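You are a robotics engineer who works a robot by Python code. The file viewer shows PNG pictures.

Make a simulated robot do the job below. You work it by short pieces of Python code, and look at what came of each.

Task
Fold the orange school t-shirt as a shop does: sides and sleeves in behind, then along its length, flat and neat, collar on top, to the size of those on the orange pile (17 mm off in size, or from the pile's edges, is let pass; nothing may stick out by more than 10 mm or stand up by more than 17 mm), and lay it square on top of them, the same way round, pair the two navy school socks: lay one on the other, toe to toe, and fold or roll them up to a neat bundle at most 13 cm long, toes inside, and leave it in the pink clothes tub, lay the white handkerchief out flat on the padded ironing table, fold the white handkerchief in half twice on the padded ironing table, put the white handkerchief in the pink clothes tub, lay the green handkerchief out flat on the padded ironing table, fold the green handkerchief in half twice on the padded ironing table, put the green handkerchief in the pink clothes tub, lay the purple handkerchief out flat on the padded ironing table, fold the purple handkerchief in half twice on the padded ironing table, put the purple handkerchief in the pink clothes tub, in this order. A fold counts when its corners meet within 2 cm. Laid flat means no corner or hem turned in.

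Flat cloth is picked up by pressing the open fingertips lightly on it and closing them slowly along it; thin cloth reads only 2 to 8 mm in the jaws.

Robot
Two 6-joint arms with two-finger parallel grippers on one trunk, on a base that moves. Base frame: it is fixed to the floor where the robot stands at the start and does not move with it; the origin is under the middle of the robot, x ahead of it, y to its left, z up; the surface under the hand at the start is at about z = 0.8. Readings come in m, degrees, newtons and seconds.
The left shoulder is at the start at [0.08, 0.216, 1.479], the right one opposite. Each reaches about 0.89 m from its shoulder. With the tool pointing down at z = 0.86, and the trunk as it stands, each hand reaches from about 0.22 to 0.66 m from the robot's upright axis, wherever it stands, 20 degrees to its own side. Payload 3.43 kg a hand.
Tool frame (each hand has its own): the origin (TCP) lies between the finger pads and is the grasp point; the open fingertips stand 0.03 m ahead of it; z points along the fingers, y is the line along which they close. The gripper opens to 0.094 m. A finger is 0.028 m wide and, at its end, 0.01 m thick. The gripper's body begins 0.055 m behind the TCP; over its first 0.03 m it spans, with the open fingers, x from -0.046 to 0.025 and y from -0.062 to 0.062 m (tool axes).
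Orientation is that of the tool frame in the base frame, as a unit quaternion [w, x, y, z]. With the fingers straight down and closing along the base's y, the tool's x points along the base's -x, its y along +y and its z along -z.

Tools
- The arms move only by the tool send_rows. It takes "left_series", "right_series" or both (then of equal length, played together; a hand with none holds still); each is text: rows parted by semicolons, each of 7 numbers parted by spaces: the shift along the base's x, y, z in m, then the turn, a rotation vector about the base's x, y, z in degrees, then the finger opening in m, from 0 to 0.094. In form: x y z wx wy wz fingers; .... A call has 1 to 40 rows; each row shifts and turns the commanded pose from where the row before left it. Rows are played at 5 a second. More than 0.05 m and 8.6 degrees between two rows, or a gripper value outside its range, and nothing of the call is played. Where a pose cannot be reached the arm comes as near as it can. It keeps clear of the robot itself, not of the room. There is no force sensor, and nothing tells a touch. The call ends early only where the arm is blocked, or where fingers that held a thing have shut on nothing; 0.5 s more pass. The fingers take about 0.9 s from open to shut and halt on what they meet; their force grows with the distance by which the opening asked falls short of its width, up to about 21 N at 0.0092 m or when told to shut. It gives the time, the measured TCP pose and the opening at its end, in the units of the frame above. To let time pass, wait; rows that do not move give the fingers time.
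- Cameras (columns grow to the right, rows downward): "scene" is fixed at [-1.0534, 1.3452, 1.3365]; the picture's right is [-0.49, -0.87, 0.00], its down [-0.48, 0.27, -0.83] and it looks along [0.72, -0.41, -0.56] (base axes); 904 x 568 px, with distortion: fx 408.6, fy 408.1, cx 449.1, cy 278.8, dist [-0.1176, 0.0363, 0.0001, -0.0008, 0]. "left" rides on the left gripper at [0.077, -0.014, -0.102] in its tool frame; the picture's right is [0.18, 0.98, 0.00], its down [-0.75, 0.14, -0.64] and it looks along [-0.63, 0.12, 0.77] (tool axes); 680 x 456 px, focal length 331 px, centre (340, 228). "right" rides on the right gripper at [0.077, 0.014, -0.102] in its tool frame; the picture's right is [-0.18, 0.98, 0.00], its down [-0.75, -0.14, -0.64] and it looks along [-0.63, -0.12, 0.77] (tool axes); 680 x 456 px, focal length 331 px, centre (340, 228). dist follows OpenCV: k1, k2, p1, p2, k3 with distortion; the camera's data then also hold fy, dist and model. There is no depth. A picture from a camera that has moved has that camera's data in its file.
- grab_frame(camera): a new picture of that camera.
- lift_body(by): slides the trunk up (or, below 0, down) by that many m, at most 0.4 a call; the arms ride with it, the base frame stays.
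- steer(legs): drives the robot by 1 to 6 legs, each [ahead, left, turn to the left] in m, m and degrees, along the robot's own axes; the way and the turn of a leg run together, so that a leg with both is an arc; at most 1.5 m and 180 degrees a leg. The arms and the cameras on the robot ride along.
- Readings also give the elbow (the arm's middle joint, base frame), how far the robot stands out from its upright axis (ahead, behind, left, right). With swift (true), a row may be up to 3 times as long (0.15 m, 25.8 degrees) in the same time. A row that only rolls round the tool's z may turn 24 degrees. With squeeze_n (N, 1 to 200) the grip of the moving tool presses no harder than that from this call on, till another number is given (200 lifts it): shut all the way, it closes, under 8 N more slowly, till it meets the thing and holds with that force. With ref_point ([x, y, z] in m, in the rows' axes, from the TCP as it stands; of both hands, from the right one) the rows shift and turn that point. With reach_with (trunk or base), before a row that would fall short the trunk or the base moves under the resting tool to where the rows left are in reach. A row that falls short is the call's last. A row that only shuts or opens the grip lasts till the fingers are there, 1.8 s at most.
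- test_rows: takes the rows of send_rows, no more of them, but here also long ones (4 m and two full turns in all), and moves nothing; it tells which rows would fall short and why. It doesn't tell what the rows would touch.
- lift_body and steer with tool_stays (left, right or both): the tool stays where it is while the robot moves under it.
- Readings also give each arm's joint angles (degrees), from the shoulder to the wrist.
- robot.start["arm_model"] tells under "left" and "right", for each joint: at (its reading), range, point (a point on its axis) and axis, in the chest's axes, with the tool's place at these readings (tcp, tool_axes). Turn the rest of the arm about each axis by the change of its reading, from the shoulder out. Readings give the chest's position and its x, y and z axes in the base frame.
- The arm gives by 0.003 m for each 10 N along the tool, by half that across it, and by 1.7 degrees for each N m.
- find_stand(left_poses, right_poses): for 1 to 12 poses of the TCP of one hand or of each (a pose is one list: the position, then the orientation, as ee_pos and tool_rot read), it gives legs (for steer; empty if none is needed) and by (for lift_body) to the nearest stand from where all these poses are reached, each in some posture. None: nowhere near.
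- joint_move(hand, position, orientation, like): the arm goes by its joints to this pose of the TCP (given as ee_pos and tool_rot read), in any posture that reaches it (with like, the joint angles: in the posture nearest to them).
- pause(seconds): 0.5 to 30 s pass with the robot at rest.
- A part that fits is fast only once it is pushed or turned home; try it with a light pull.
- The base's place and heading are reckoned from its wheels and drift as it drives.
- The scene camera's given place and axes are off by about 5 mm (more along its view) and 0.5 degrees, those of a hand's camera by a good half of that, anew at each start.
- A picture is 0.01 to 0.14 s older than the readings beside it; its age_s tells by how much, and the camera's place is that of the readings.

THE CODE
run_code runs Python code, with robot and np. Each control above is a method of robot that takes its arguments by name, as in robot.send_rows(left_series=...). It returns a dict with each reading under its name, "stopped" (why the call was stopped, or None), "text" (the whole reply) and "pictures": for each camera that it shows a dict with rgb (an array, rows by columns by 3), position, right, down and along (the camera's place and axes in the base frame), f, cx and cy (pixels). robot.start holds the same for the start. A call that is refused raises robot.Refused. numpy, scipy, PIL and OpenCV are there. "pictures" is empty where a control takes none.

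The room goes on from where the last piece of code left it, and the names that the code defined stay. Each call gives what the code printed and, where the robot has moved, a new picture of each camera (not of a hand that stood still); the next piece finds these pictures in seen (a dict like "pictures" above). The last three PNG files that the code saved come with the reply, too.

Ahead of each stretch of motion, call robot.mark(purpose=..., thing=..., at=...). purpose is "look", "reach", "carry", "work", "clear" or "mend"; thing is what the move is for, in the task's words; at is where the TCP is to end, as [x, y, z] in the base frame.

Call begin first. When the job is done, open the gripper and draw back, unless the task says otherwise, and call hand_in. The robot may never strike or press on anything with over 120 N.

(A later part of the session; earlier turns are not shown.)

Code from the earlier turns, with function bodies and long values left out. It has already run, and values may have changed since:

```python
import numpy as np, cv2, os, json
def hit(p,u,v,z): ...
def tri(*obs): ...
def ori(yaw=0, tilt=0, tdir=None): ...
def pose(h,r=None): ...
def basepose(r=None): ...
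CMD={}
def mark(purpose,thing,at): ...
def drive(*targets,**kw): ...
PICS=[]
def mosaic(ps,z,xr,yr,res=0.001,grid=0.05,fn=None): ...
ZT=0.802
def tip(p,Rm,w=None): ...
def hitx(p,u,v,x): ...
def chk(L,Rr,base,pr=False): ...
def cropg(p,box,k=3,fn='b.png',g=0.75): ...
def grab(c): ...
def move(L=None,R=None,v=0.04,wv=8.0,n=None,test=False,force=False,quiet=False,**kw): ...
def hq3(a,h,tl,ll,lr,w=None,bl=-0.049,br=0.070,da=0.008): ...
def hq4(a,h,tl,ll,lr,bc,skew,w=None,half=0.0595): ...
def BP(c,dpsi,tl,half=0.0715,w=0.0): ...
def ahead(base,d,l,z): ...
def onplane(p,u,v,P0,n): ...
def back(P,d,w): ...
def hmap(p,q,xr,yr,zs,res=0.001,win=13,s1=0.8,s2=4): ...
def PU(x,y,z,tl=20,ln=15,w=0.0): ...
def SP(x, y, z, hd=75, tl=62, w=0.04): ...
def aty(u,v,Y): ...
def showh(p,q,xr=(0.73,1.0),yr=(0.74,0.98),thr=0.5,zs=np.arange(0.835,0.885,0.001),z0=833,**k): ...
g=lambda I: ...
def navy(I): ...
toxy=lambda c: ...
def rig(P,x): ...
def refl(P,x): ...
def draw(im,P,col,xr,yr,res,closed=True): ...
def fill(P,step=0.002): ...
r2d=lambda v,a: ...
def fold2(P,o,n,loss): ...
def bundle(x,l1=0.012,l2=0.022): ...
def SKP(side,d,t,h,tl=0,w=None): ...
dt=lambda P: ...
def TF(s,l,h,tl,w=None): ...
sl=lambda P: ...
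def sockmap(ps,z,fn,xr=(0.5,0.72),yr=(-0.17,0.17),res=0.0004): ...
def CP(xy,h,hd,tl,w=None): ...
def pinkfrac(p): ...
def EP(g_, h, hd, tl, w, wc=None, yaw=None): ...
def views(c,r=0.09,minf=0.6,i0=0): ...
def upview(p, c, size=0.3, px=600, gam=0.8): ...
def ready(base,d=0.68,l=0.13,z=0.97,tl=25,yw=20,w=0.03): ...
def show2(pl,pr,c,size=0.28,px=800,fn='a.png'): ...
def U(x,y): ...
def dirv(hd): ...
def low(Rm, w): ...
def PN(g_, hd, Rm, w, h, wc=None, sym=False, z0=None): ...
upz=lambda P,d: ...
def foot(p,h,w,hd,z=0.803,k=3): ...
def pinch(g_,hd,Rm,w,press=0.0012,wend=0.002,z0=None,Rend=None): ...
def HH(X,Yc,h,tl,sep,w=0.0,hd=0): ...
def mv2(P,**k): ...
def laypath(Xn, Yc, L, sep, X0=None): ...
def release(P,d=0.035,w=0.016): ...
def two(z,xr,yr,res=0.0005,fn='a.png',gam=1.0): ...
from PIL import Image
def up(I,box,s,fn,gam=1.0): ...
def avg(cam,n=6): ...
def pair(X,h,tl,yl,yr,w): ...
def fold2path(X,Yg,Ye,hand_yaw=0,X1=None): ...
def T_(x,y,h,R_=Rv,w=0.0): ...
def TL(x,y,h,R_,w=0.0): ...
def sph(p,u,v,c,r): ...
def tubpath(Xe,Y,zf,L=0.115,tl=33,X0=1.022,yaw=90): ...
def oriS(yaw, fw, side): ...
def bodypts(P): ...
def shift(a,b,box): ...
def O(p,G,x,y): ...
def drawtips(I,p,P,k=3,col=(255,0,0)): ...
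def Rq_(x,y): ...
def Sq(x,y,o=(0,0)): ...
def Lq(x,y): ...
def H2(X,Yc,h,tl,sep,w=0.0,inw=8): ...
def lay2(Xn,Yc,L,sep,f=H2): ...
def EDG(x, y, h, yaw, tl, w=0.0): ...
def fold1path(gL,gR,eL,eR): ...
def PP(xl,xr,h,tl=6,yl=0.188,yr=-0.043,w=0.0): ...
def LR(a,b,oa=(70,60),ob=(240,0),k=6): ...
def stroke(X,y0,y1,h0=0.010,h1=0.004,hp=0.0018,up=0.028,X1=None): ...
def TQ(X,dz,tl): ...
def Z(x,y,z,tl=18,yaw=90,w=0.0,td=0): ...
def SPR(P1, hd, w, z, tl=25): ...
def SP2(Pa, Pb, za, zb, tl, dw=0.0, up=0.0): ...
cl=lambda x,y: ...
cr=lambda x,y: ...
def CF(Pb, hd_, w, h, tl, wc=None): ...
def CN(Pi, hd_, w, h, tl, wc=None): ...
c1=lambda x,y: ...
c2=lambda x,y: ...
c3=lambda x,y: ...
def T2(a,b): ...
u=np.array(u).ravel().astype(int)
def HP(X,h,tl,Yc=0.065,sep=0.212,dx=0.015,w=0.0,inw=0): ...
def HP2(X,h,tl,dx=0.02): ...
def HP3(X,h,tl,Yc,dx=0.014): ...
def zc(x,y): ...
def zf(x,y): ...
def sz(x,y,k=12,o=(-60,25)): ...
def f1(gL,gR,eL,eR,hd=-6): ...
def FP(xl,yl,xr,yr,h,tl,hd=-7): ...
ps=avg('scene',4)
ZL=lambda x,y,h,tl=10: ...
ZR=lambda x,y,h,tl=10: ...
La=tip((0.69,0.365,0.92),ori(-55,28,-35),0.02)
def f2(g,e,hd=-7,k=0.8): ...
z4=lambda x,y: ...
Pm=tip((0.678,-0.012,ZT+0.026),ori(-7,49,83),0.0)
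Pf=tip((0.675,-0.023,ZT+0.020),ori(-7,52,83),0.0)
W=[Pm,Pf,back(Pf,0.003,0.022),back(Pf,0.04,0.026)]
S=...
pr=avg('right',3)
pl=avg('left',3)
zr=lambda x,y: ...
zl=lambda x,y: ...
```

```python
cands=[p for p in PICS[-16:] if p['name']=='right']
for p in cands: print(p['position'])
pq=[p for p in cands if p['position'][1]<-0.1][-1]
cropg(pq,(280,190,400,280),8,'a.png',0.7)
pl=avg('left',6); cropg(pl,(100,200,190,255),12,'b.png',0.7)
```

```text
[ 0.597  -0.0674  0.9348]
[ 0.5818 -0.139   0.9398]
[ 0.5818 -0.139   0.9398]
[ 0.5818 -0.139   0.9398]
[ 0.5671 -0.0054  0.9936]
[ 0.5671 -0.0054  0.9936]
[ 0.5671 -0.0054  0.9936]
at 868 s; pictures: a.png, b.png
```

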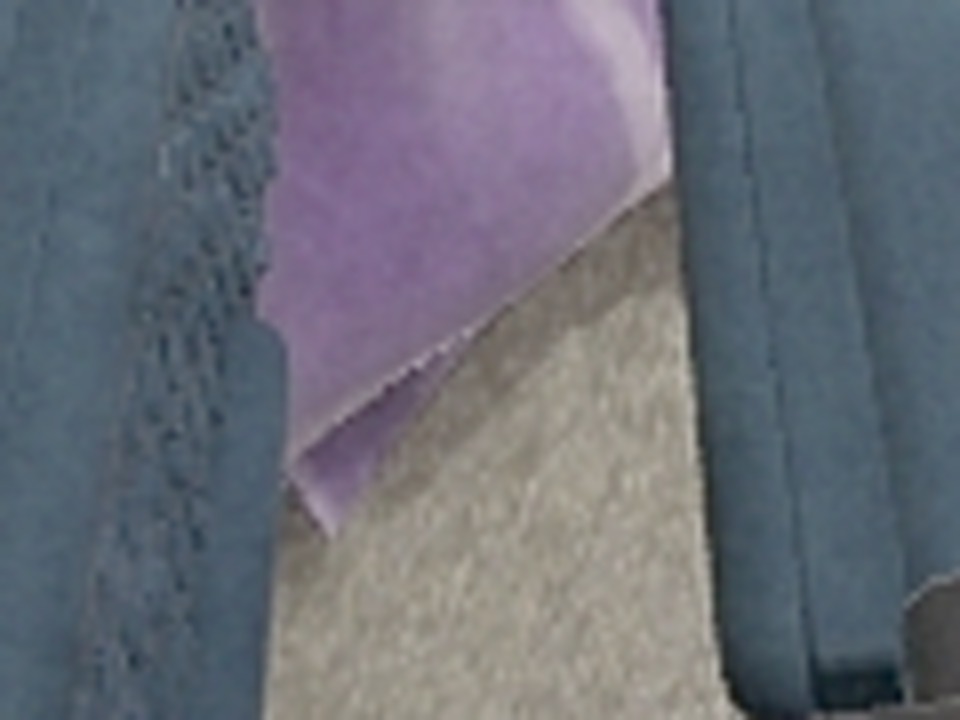

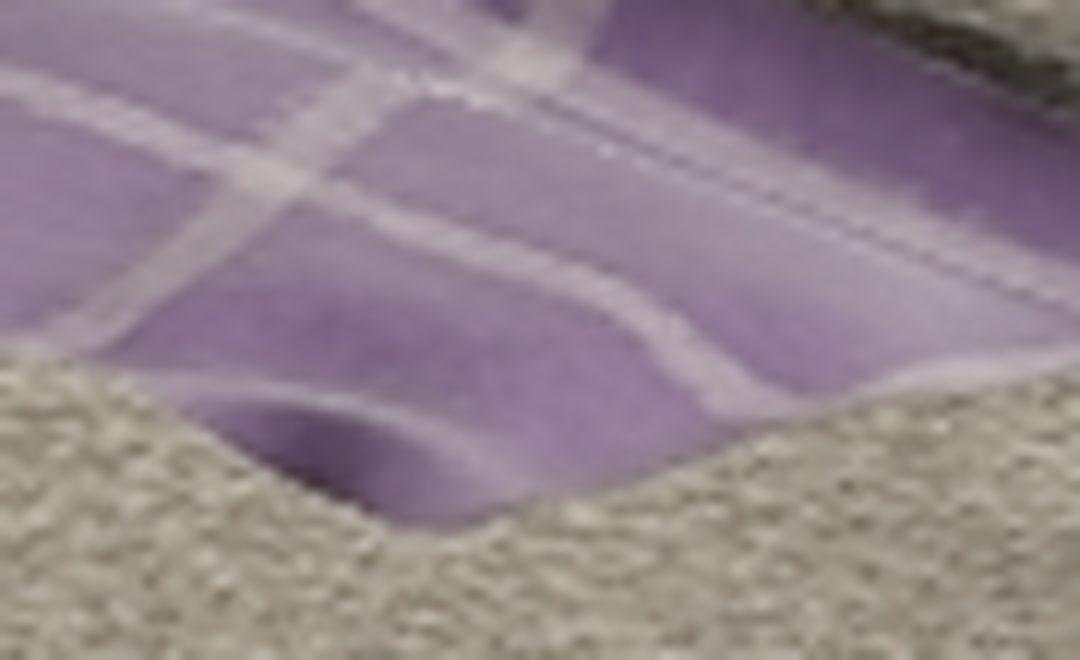

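```python
print('low',hit(pq,280+333/8,190+535/8,ZT+0.006))
print('top',tri((pq,280+290/8,190+470/8),(pl,100+430/12,200+535/12)))
pl_old=[p for p in PICS[-16:] if p['name']=='left']
print([hit(pq,280+290/8,190+470/8,ZT+h) for h in (0.012,0.018,0.024)])
```

```text
low [ 0.7473 -0.0585  0.808 ]
top (array([ 0.7243, -0.0656,  0.8176]), [array([-1.3, -1.4]), array([0.5, 0.7])])
[array([ 0.7303, -0.0631,  0.814 ]), array([ 0.7233, -0.0667,  0.82  ]), array([ 0.7162, -0.0703,  0.826 ])]
at 868 s; pictures: none, as the robot has not moved
```

```python
mark('work','purple handkerchief',(0.735,-0.047,0.808))
W=[EDG(0.705,-0.048,0.035,-7,18),EDG(0.711,-0.049,0.012,-7,18),EDG(0.712,-0.049,0.0028,-7,18),EDG(0.729,-0.047,0.0028,-7,18),EDG(0.729,-0.048,0.022,-7,18),tip((0.70,-0.125,ZT+0.075),ori(25,14,15),0.01)]
print(chk([La]*len(W),W,basepose()))
r=move(R=W,v=0.03,n=[2,1,2,4,1,3])
pr=avg('right',3); pl=avg('left',3)
Image.fromarray(np.hstack([pl['rgb'][::-1,::-1],pr['rgb'][::-1,::-1]])).save('a.png')
cropg(pl,(30,155,230,265),6,'c.png',0.7)
mosaic([pr],ZT+0.008,(0.58,0.80),(-0.10,0.14),0.0003,fn='b.png')
```

```text
[(0, 0, 308), (0, 0, 315), (0, 0, 318), (0, 0, 320), (0, 0, 316), (0, 0, 327)]
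right tip [ 0.6988 -0.1232  0.8789] err mm [-1.2  1.7  1.9] deg 0.2 w 0.0094 t 871.7
at 872 s; pictures: scene, right, a.png, c.png, b.png
```

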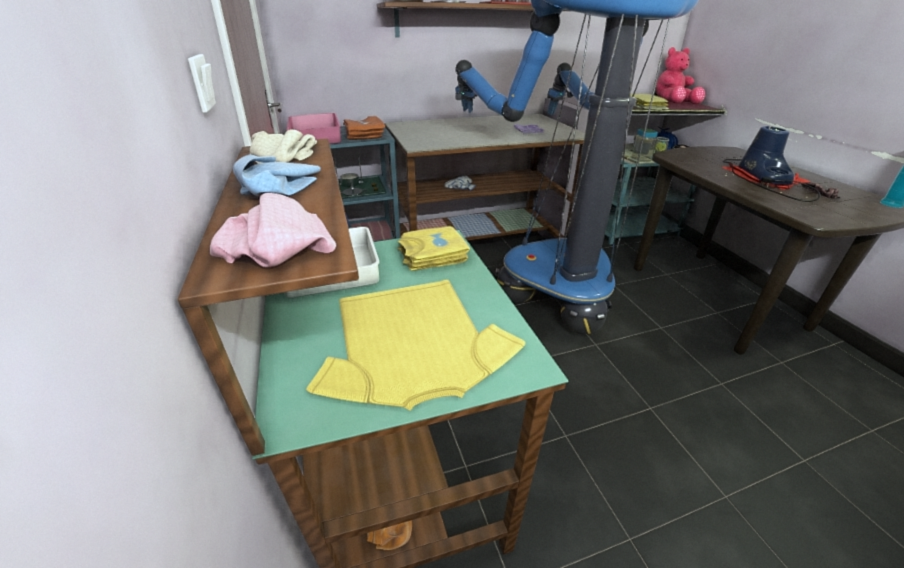

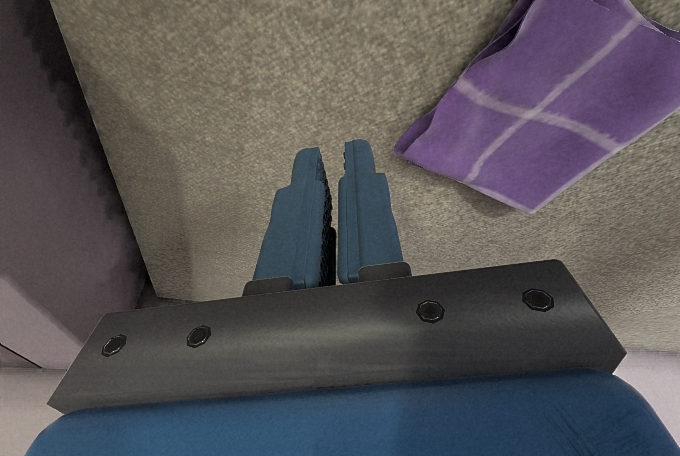

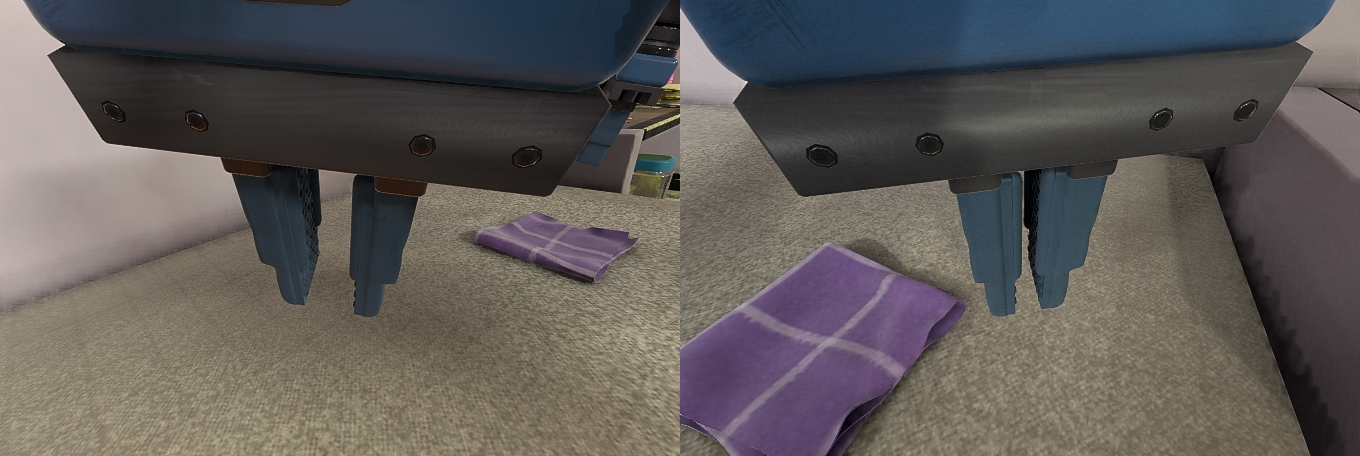

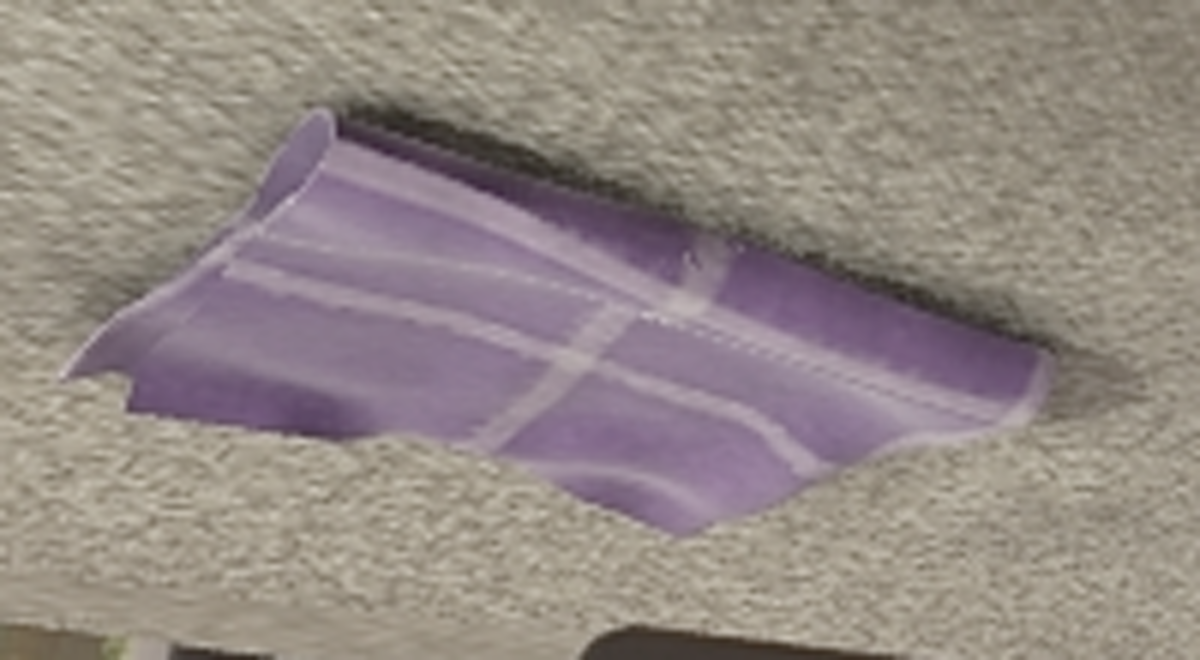

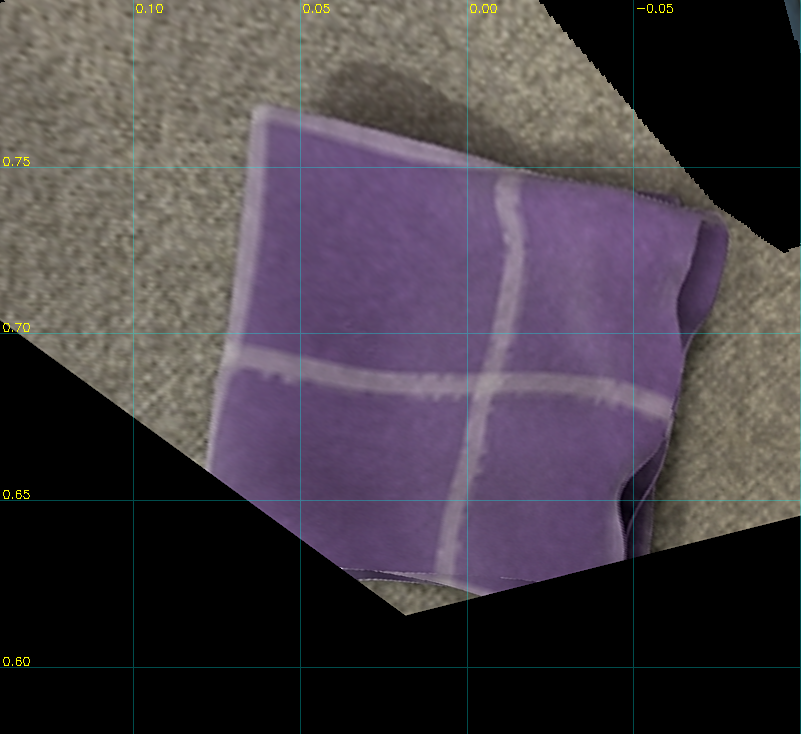

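```python
mark('reach','purple handkerchief',(0.695,0.043,0.803))
g3=np.array([0.695,0.043]); R3=ori(-9,2.5,-99)
p3=pinch(g3,-99,R3,0.044,press=0.0012)
pre=PN(g3,-99,R3,0.044,0.05); pre2=PN(g3,-99,R3,0.044,0.022)
Rp=tip((0.66,-0.18,0.96),ori(20,25,10),0.02)
WL=[tip((0.695,0.19,0.885),ori(-28,12,-40),0.035),pre,pre2]; WR=[tip((0.675,-0.165,0.93),ori(22,21,12),0.015),Rp,Rp]
print(chk(WL,WR,basepose()))
r=move(L=WL,R=WR,v=0.04,n=[5,4,2])
pl=avg('left',3)
Image.fromarray(pl['rgb'][::-1,::-1]).save('a.png')
mosaic([pl],ZT+0.008,(0.58,0.80),(-0.10,0.14),0.0003,fn='b.png')
```

```text
[(0, 0, 227), (0, 0, 146), (0, 0, 156)]
left tip [0.6985 0.0638 0.8248] err mm [ 0.2 -1.  -0.4] deg 0.3 w 0.0437 t 874.7
right tip [ 0.6585 -0.1788  0.9621] err mm [-1.5  1.3  2.1] deg 0.2 w 0.0205 t 874.7
at 875 s; pictures: scene, right, left, a.png, b.png
```

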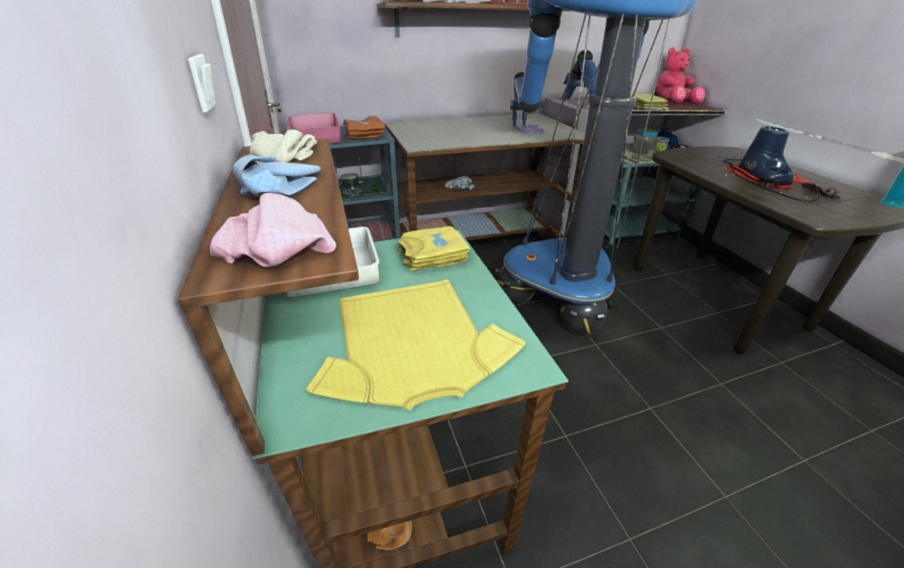

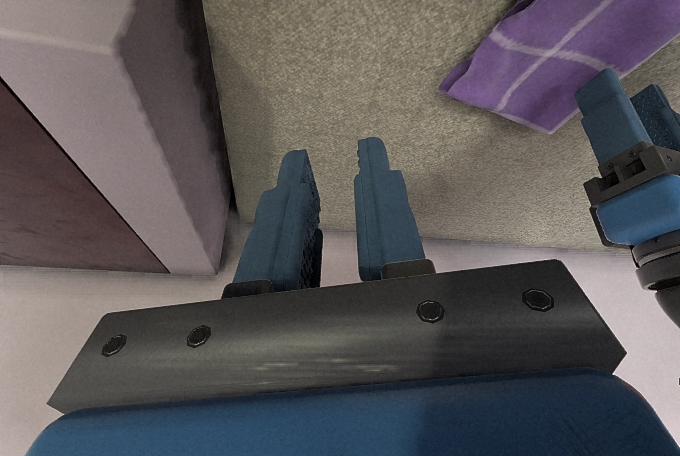

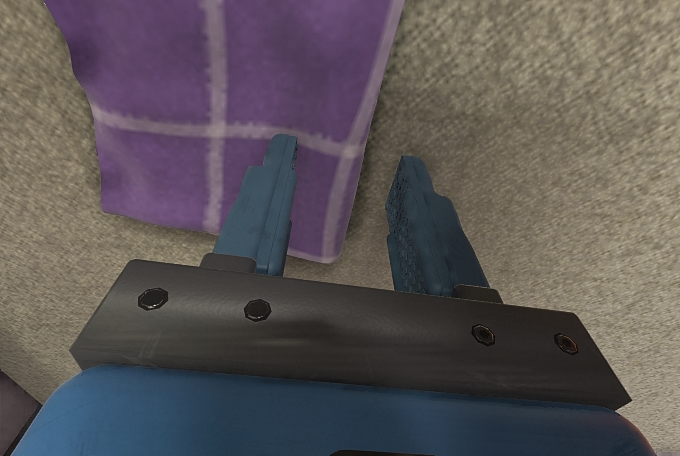

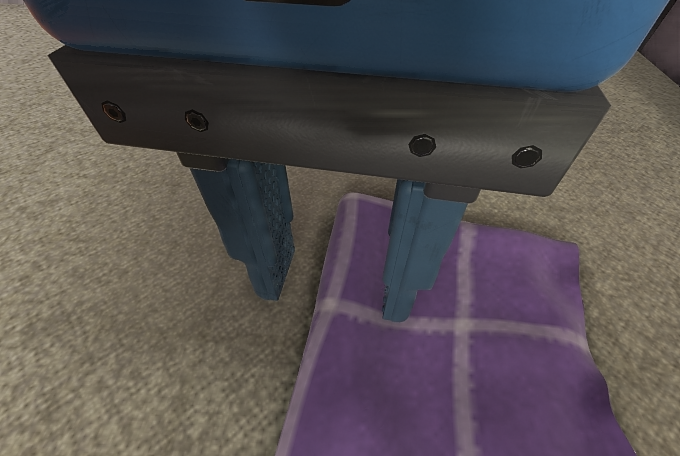

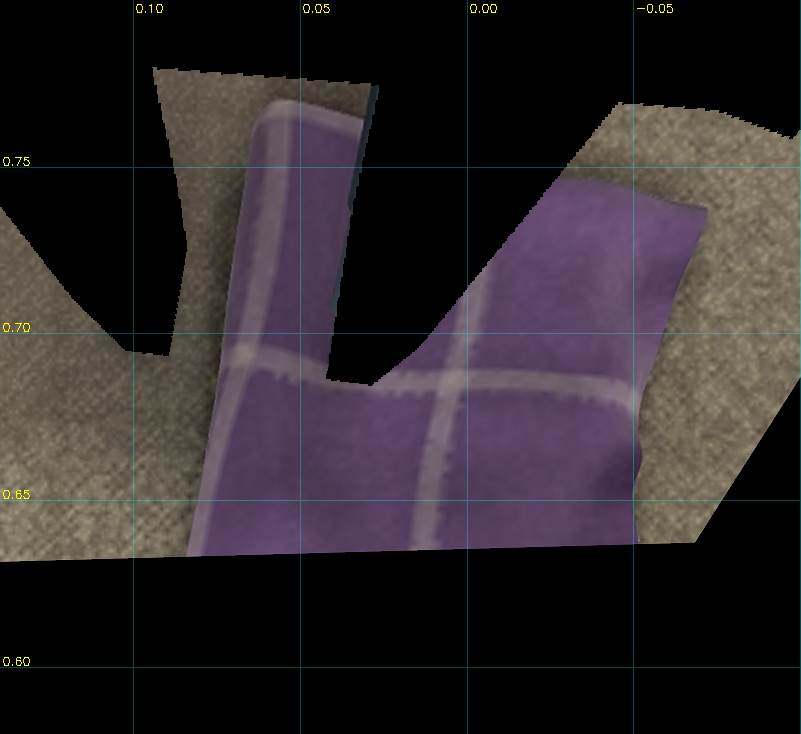

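```python
r=move(L=p3[1:],v=0.015,n=[3,10,1])
print(pose('left')[2])
mark('carry','purple handkerchief',(0.69,0.0,0.96))
W=[tip((0.694,0.036,ZT+0.035),ori(-9,3,0),0.0)]
r=move(L=W,v=0.015)
pl=avg('left',2); pr=avg('right',2)
Image.fromarray(np.hstack([pl['rgb'][::-1,::-1],pr['rgb'][::-1,::-1]])).save('a.png')
```

```text
left tip [0.6954 0.0435 0.8026] err mm [ 0.3 -0.6  1.5] deg 0.1 w 0.0117 t 877.5
0.0117
left tip [0.6939 0.035  0.8372] err mm [-0.  -0.9  0.2] deg 0.2 w 0.0115 t 878.6
at 879 s; pictures: scene, left, a.png
```

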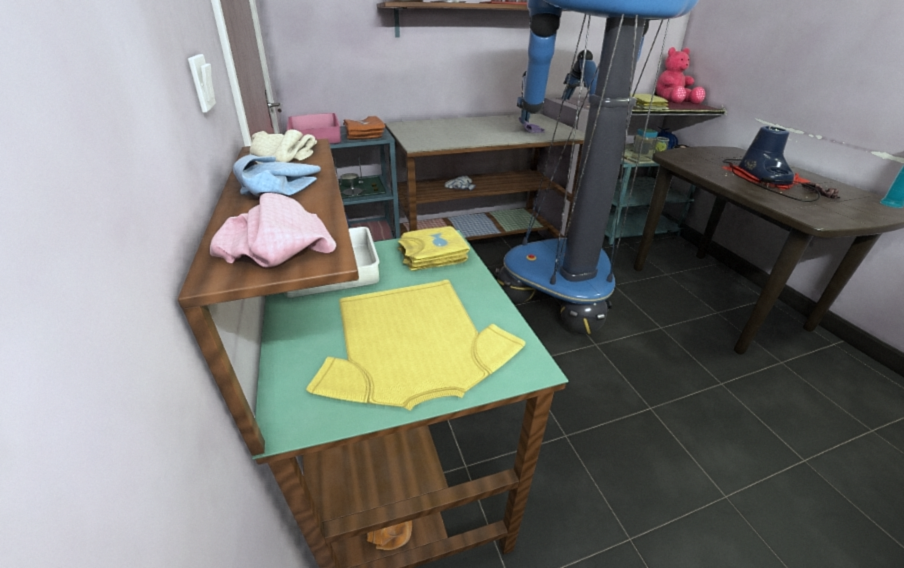

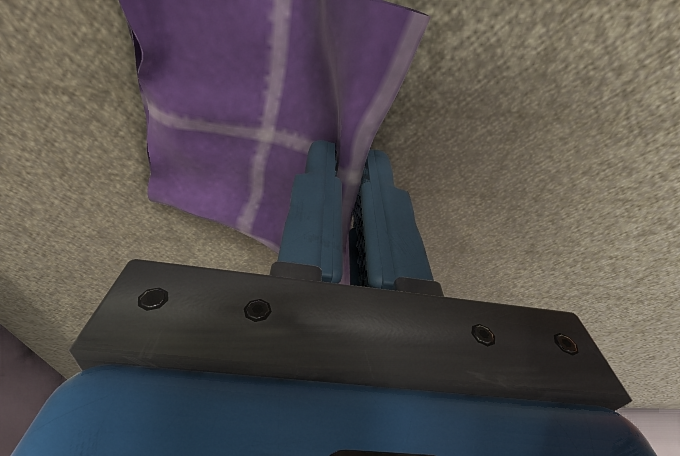

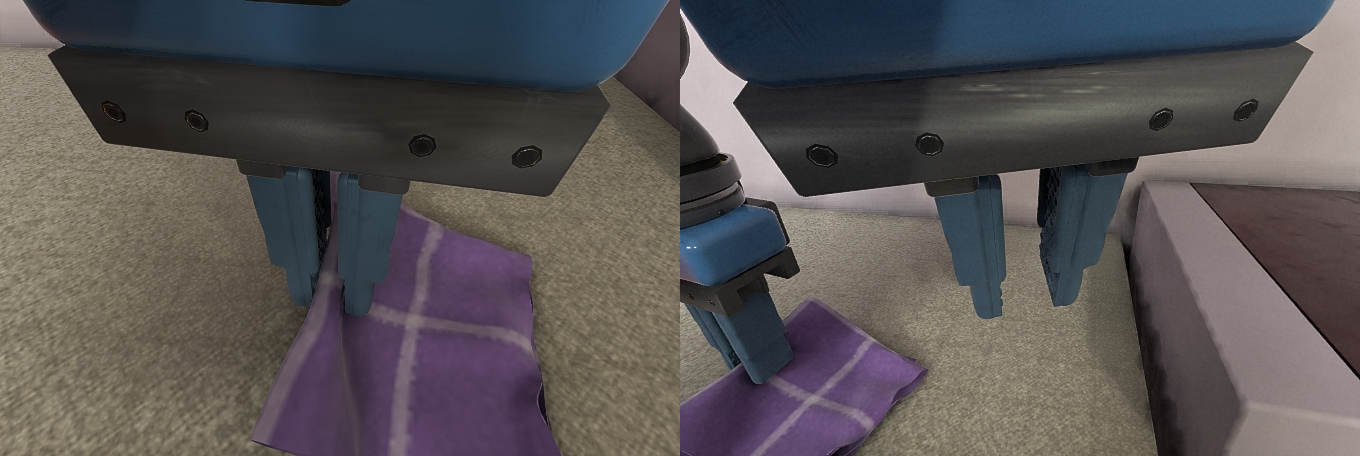

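```python
W=[tip((0.692,0.015,ZT+0.08),ori(-9,5,0),0.0),tip((0.69,-0.01,ZT+0.125),ori(-9,9,0),0.0),tip((0.70,0.0,ZT+0.17),ori(-3,14,0),0.0)]
print(chk(W,[Rp]*3,basepose()))
r=move(L=W,v=0.02)
pl=avg('left',2); pr=avg('right',2); ps=avg('scene',3)
Image.fromarray(np.hstack([pl['rgb'][::-1,::-1],pr['rgb'][::-1,::-1]])).save('a.png')
cropg(ps,(u[0]-40,u[1]+5,u[0]+30,u[1]+65),12,'b.png',1.0)
```

```text
[(0, 0, 84), (1, 0, 45), (11, 0, 54)]
9 rows [3, 3, 3] left hand would fall short: row 7, 8, 9 (row 7: joint 5 at its end (1 is at the shoulder); short by 0.015 m and 2.0 degrees; the last pose is in reach with the trunk moved by 0.05 m; with reach_with the robot looks for a place from which the rows are in reach)
Traceback (most recent call last):
  File "code427", line 3, in <module>
    r=move(L=W,v=0.02)
  File "code69", line 15, in move
    if not ok and not force: raise Short()
                             ^^^^^^^^^^^^^
Short
at 879 s; pictures: scene
```

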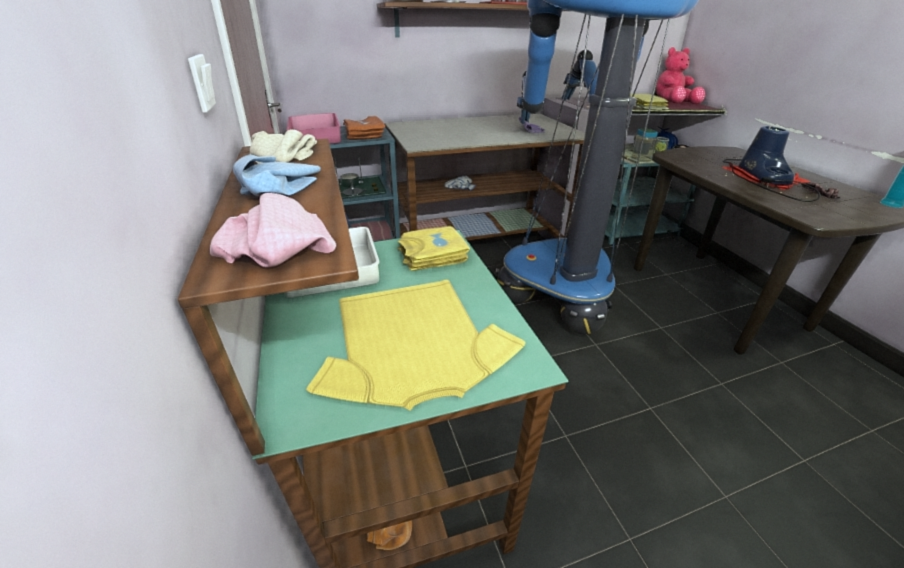

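```python
W=[tip((0.694,0.02,ZT+0.08),ori(-9,7,0),0.0),tip((0.698,0.005,ZT+0.125),ori(-9,15,0),0.0),tip((0.72,0.04,ZT+0.165),ori(0,22,0),0.0)]
W2=[tip((0.80,0.22,1.02),ori(45,28,0),0.0),tip((0.869,0.385,1.045),ori(90,30,0),0.0)]
print(chk(W+W2,[Rp]*5,basepose()))
r=move(L=W,v=0.02)
pl=avg('left',2); pr=avg('right',2); ps=avg('scene',3)
Image.fromarray(np.hstack([pl['rgb'][::-1,::-1],pr['rgb'][::-1,::-1]])).save('a.png')
cropg(ps,(u[0]-40,u[1]+5,u[0]+30,u[1]+65),12,'b.png',1.0)
```

```text
[(0, 0, 87), (0, 0, 56), (0, 0, 93), (0, 0, 262), (0, 0, 327)]
left tip [0.7205 0.0385 0.9673] err mm [ 0.6 -1.5  0.4] deg 0.3 w 0.0115 t 880.7
at 881 s; pictures: scene, left, a.png, b.png
```

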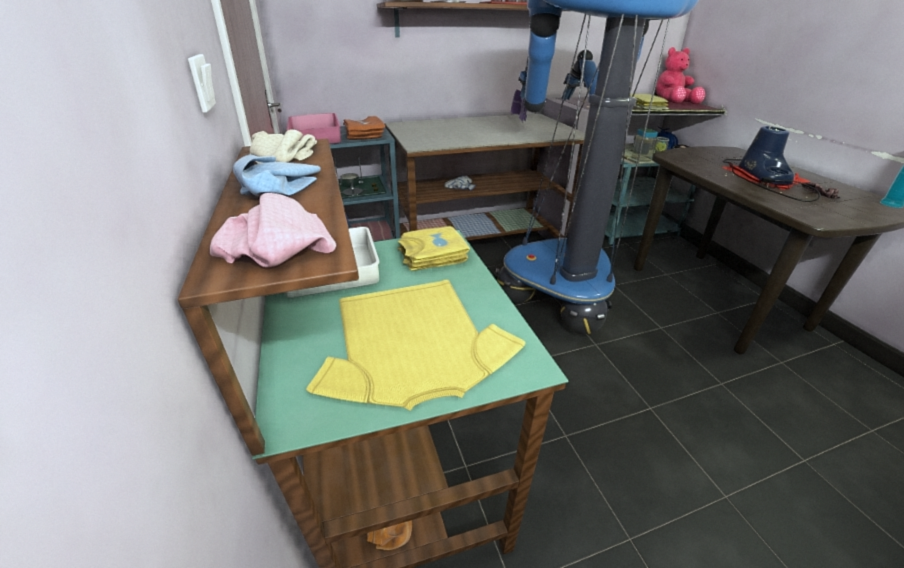

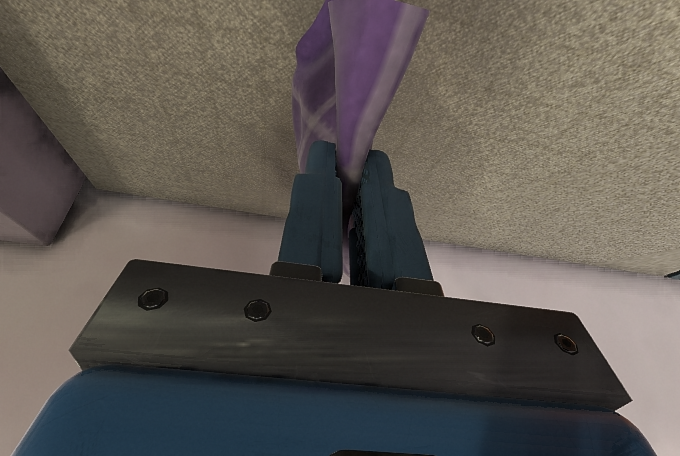

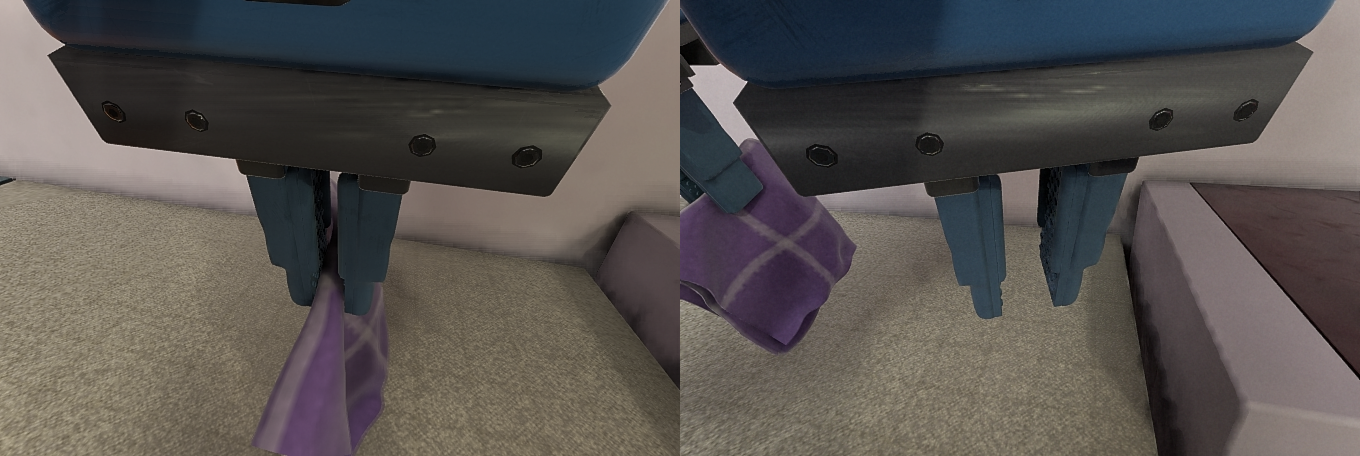

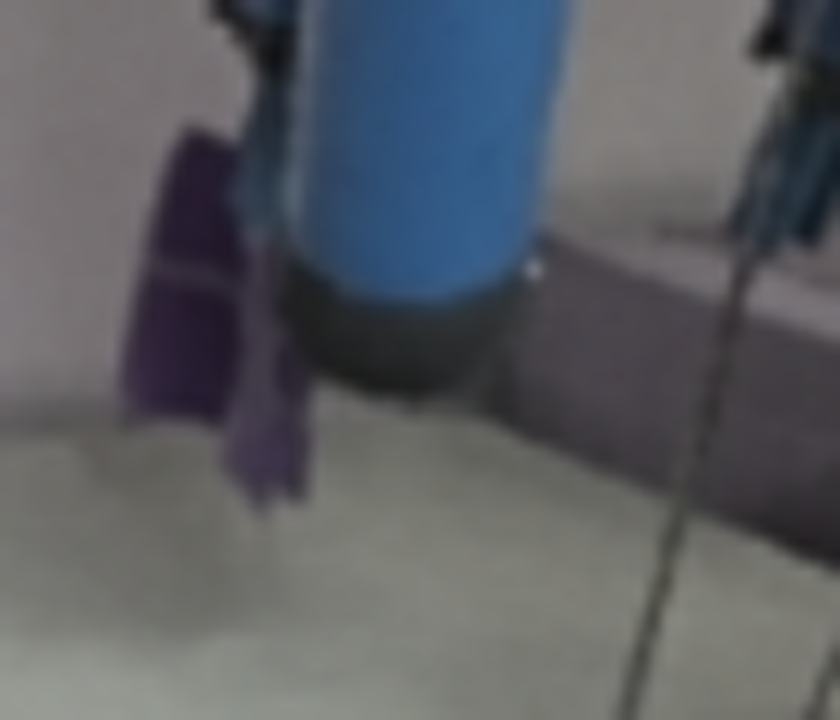

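```python
mark('carry','purple handkerchief',(0.88,1.10,1.045))
r=move(L=W2,v=0.04,wv=8)
ps=avg('scene',3)
print(pose('left')[2])
```

```text
left tip [0.8697 0.3834 1.0451] err mm [ 0.7 -1.5  0.1] deg 0.3 w 0.0101 t 884.3
0.0101
at 885 s; pictures: scene, left
```

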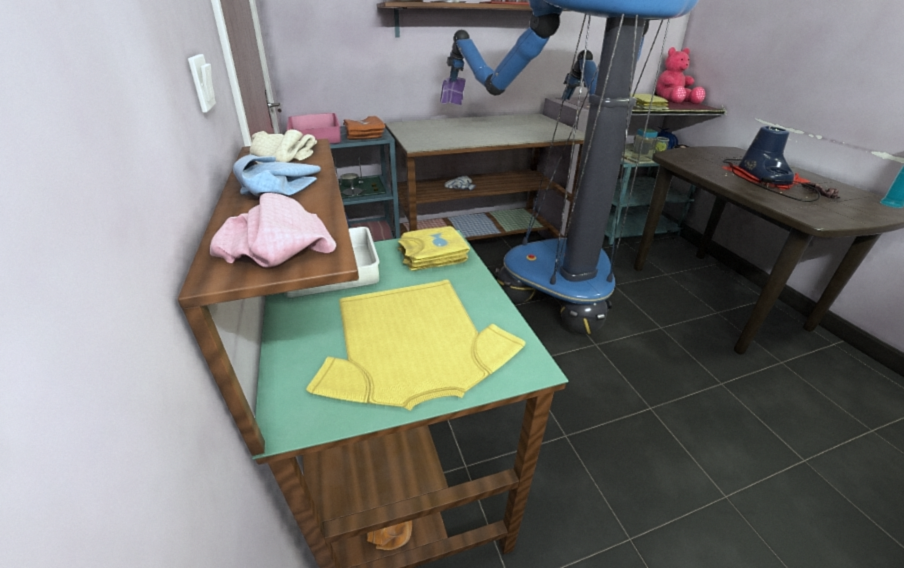

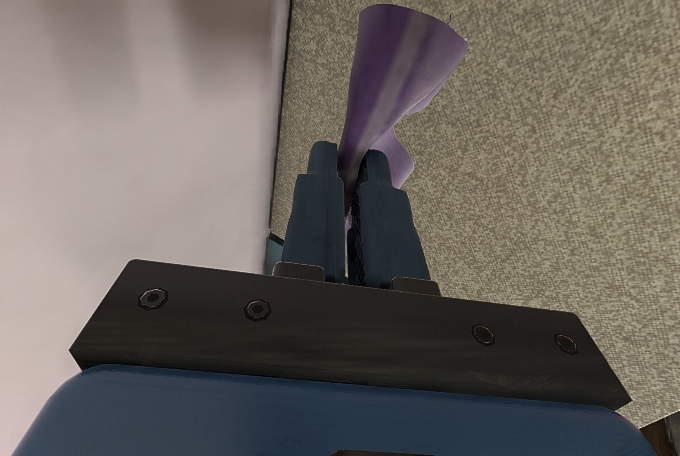

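```python
r=drive((0.172,0.715,0))
CMD['left']=(CMD['left'][0],CMD['left'][1],0.0)
pl=avg('left',3); ps=avg('scene',3)
Image.fromarray(pl['rgb'][::-1,::-1]).save('a.png')
cropg(ps,(270,50,400,160),7,'b.png',1.0)
mosaic([pl],0.815,(0.70,1.10),(0.90,1.28),0.0004,fn='c.png')
```

```text
left [0.8479 1.0795 1.0704] z-axis [ 0.501 -0.003 -0.866] yaw 90.1 w 0.0099 q [16.1, 39.0, 0.0, 91.7, 8.3, -101.5, 77.5]
right [0.6434 0.5137 0.9894] z-axis [ 0.414  0.074 -0.907] yaw 19.2 w 0.0205 q [0.9, 4.9, 0.0, 131.7, 5.0, -112.1, -18.0]
base [0.1648 0.718  0.2    1.3275] t 889.6 stopped None
at 890 s; pictures: scene, right, left, a.png, b.png, c.png
```

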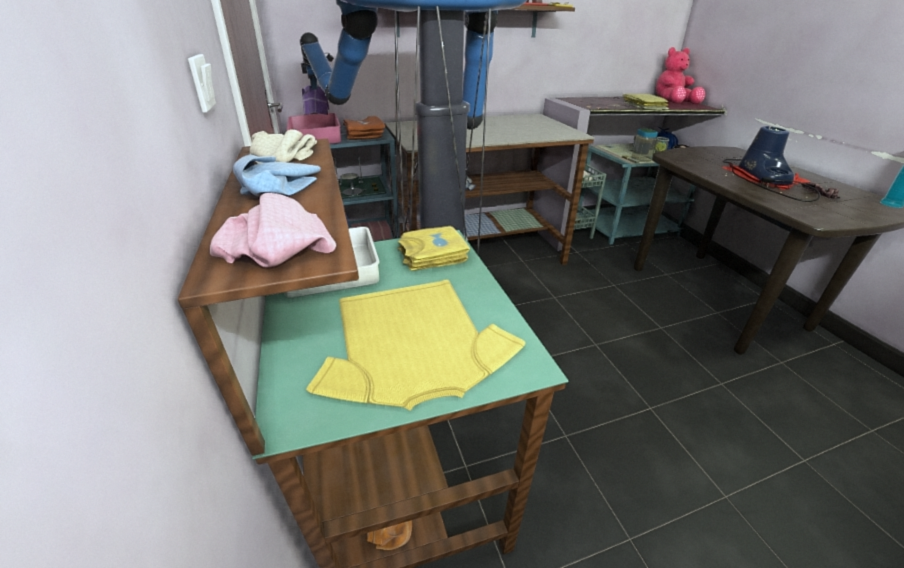

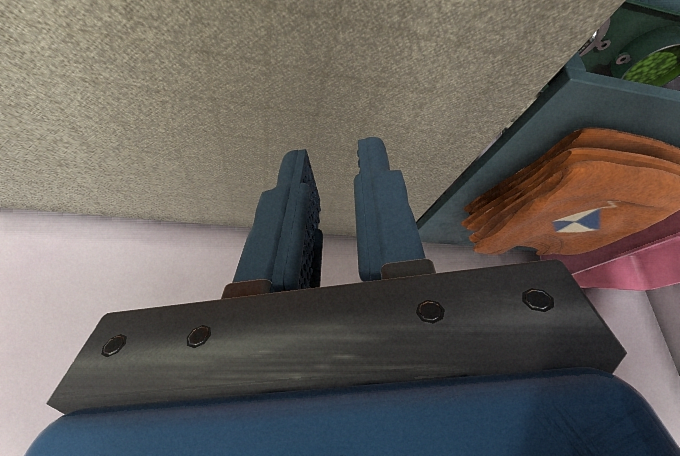

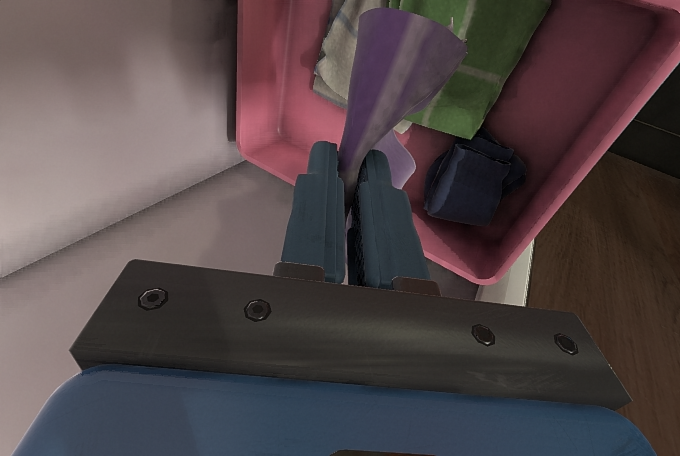

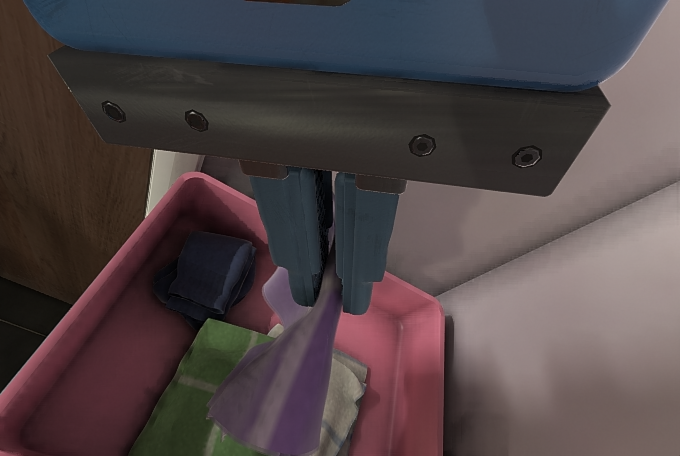

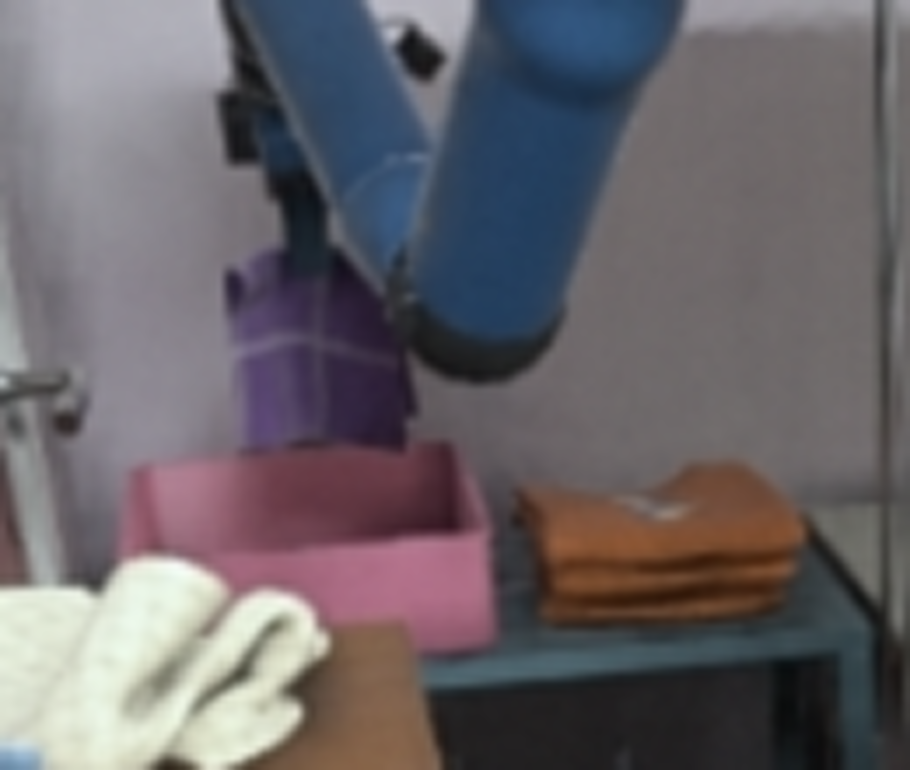

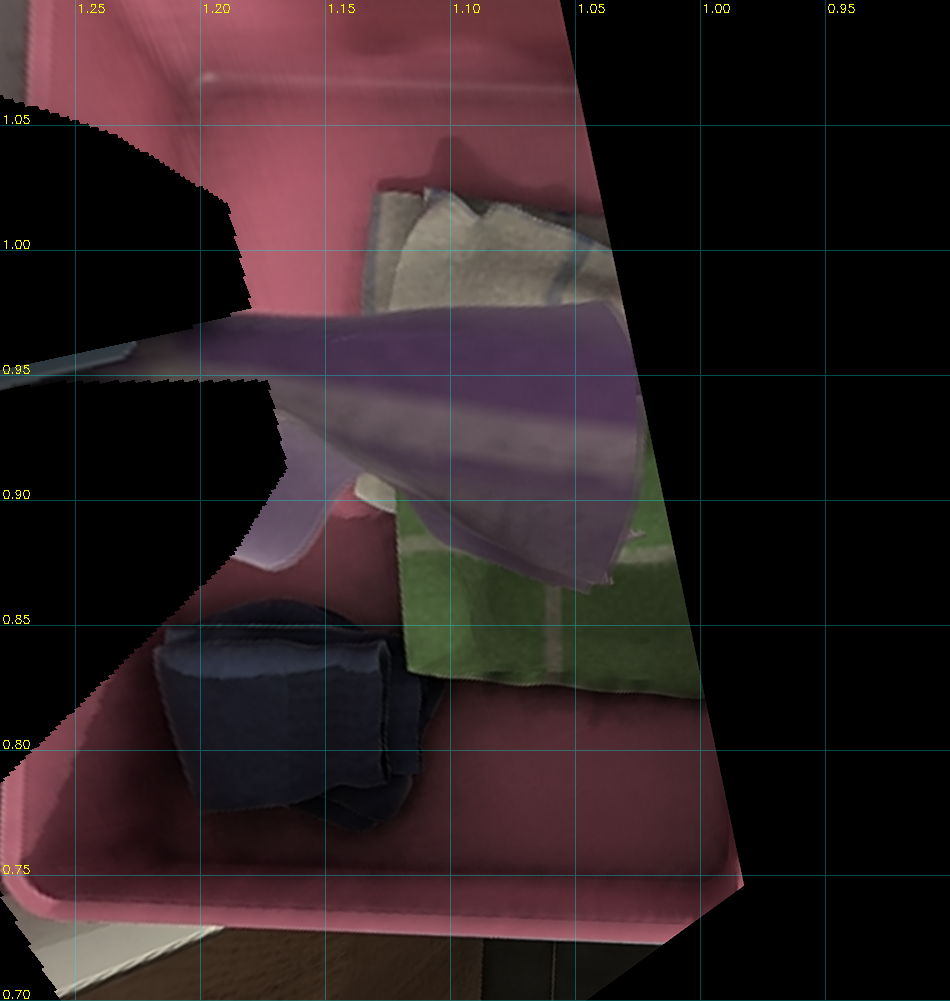

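```python
print('rim BL',hit(pl,241,153,0.879),'FL',hit(pl,487,283,0.879),'FR',hit(pl,678,8,0.879))
sz2=lambda x,y:(270+x/7+3.2-0.43,50+y/7+0.3-0.43)
for xy in [(308,270),(320,445),(243,452),(405,448),(415,412),(228,272),(235,355)]:
    print(xy,hitx(ps,*sz2(*xy),0.858))
print(pose('left')[0]+0.03*pose('left')[1][:,2])
b=basepose()
TP=tubpath(0.91,1.128,0.817,L=0.118,tl=34,X0=1.02)
for P,c in zip(TP,chk(TP,[CMD['right']]*len(TP),b)):
    bp=bodypts(P); print((P[0]+0.03*P[1][:,2]).round(3),c,bp.min(0).round(3),bp.max(0).round(3))
cropg(pl,(280,0,500,220),4,'a.png',0.6)
```

```text
rim BL [1.0749 1.2141 0.879 ] FL [0.7538 1.2237 0.879 ] FR [0.7557 0.9895 0.879 ]
(308, 270) [0.858  1.086  1.0454]
(320, 445) [0.858  1.0951 0.9282]
(243, 452) [0.858  1.1482 0.9279]
(405, 448) [0.858  1.0368 0.9212]
(415, 412) [0.858  1.0266 0.9453]
(228, 272) [0.858  1.1393 1.0479]
(235, 355) [0.858  1.1432 0.9933]
[0.8629 1.0794 1.0444]
[1.01  1.128 0.957] (6, 0, 327) [0.896 1.103 0.996] [1.018 1.174 1.087]
[1.02  1.128 0.937] (14, 0, 327) [0.904 1.103 0.973] [1.024 1.174 1.067]
[0.987 1.128 0.919] (0, 0, 327) [0.871 1.103 0.955] [0.991 1.174 1.049]
[0.954 1.128 0.889] (0, 0, 327) [0.838 1.103 0.925] [0.958 1.174 1.019]
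[0.926 1.128 0.857] (0, 0, 327) [0.811 1.103 0.893] [0.93  1.174 0.987]
[0.91  1.128 0.833] (0, 0, 327) [0.794 1.103 0.869] [0.914 1.174 0.963]
at 890 s; pictures: a.png
```

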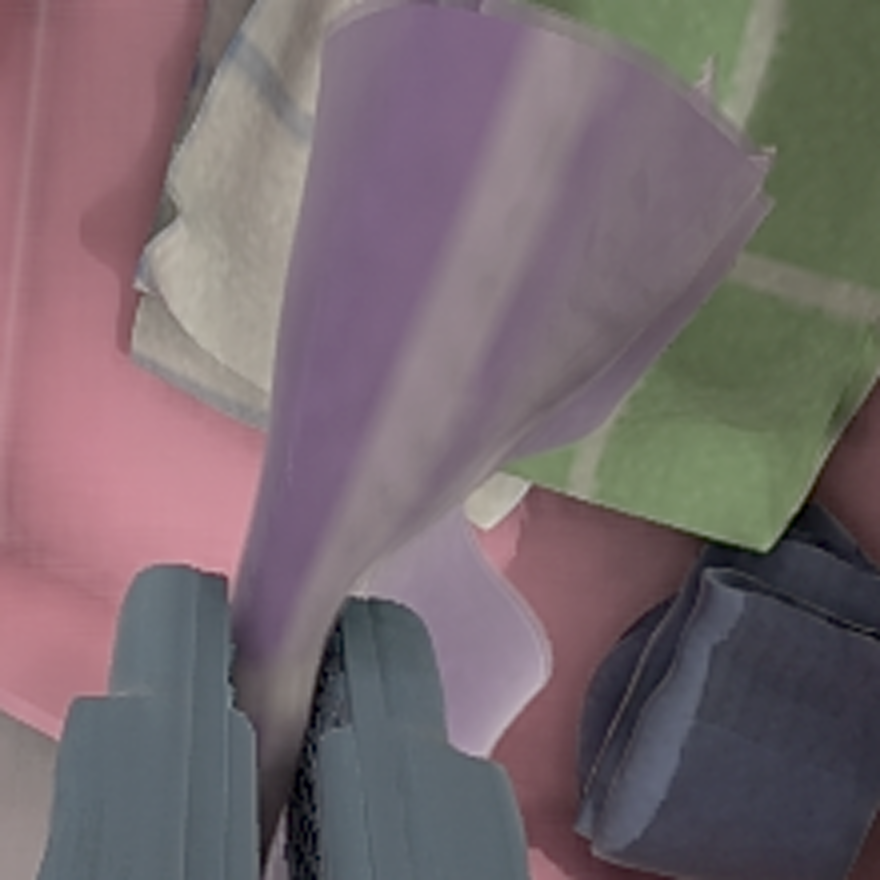

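```python
mark('carry','purple handkerchief',(0.902,1.128,0.826))
Yt=1.128
Q=[tip((x,Yt,z),ori(90,tl,0),0.0) for x,z,tl in [(0.985,0.99,34),(1.012,0.947,38),(0.997,0.926,36),(0.967,0.899,32),(0.934,0.869,26),(0.91,0.843,20),(0.904,0.827,18)]]
for P,c in zip(Q,chk(Q,[CMD['right']]*len(Q),b)):
    bp=bodypts(P); print(c,bp.min(0).round(3),bp.max(0).round(3))
r=move(L=Q[:4],v=0.025,n=[5,4,3,3])
pl=avg('left',3)
Image.fromarray(pl['rgb'][::-1,::-1]).save('a.png')
cropg(pl,(200,0,500,220),4,'b.png',0.6)
```

```text
(0, 0, 327) [0.869 1.103 1.026] [0.989 1.174 1.12 ]
(0, 0, 327) [0.892 1.103 0.976] [1.009 1.174 1.076]
(0, 0, 327) [0.879 1.103 0.958] [0.997 1.174 1.055]
(0, 0, 327) [0.853 1.103 0.938] [0.975 1.174 1.029]
(0, 0, 327) [0.828 1.103 0.918] [0.952 1.174 1.   ]
(0, 0, 327) [0.812 1.103 0.902] [0.939 1.174 0.972]
(0, 0, 327) [0.809 1.103 0.889] [0.937 1.174 0.956]
left tip [0.9666 1.1257 0.8997] err mm [-0.3 -2.4  0.8] deg 0.1 w 0.0098 t 894.1
at 894 s; pictures: scene, left, a.png, b.png
```

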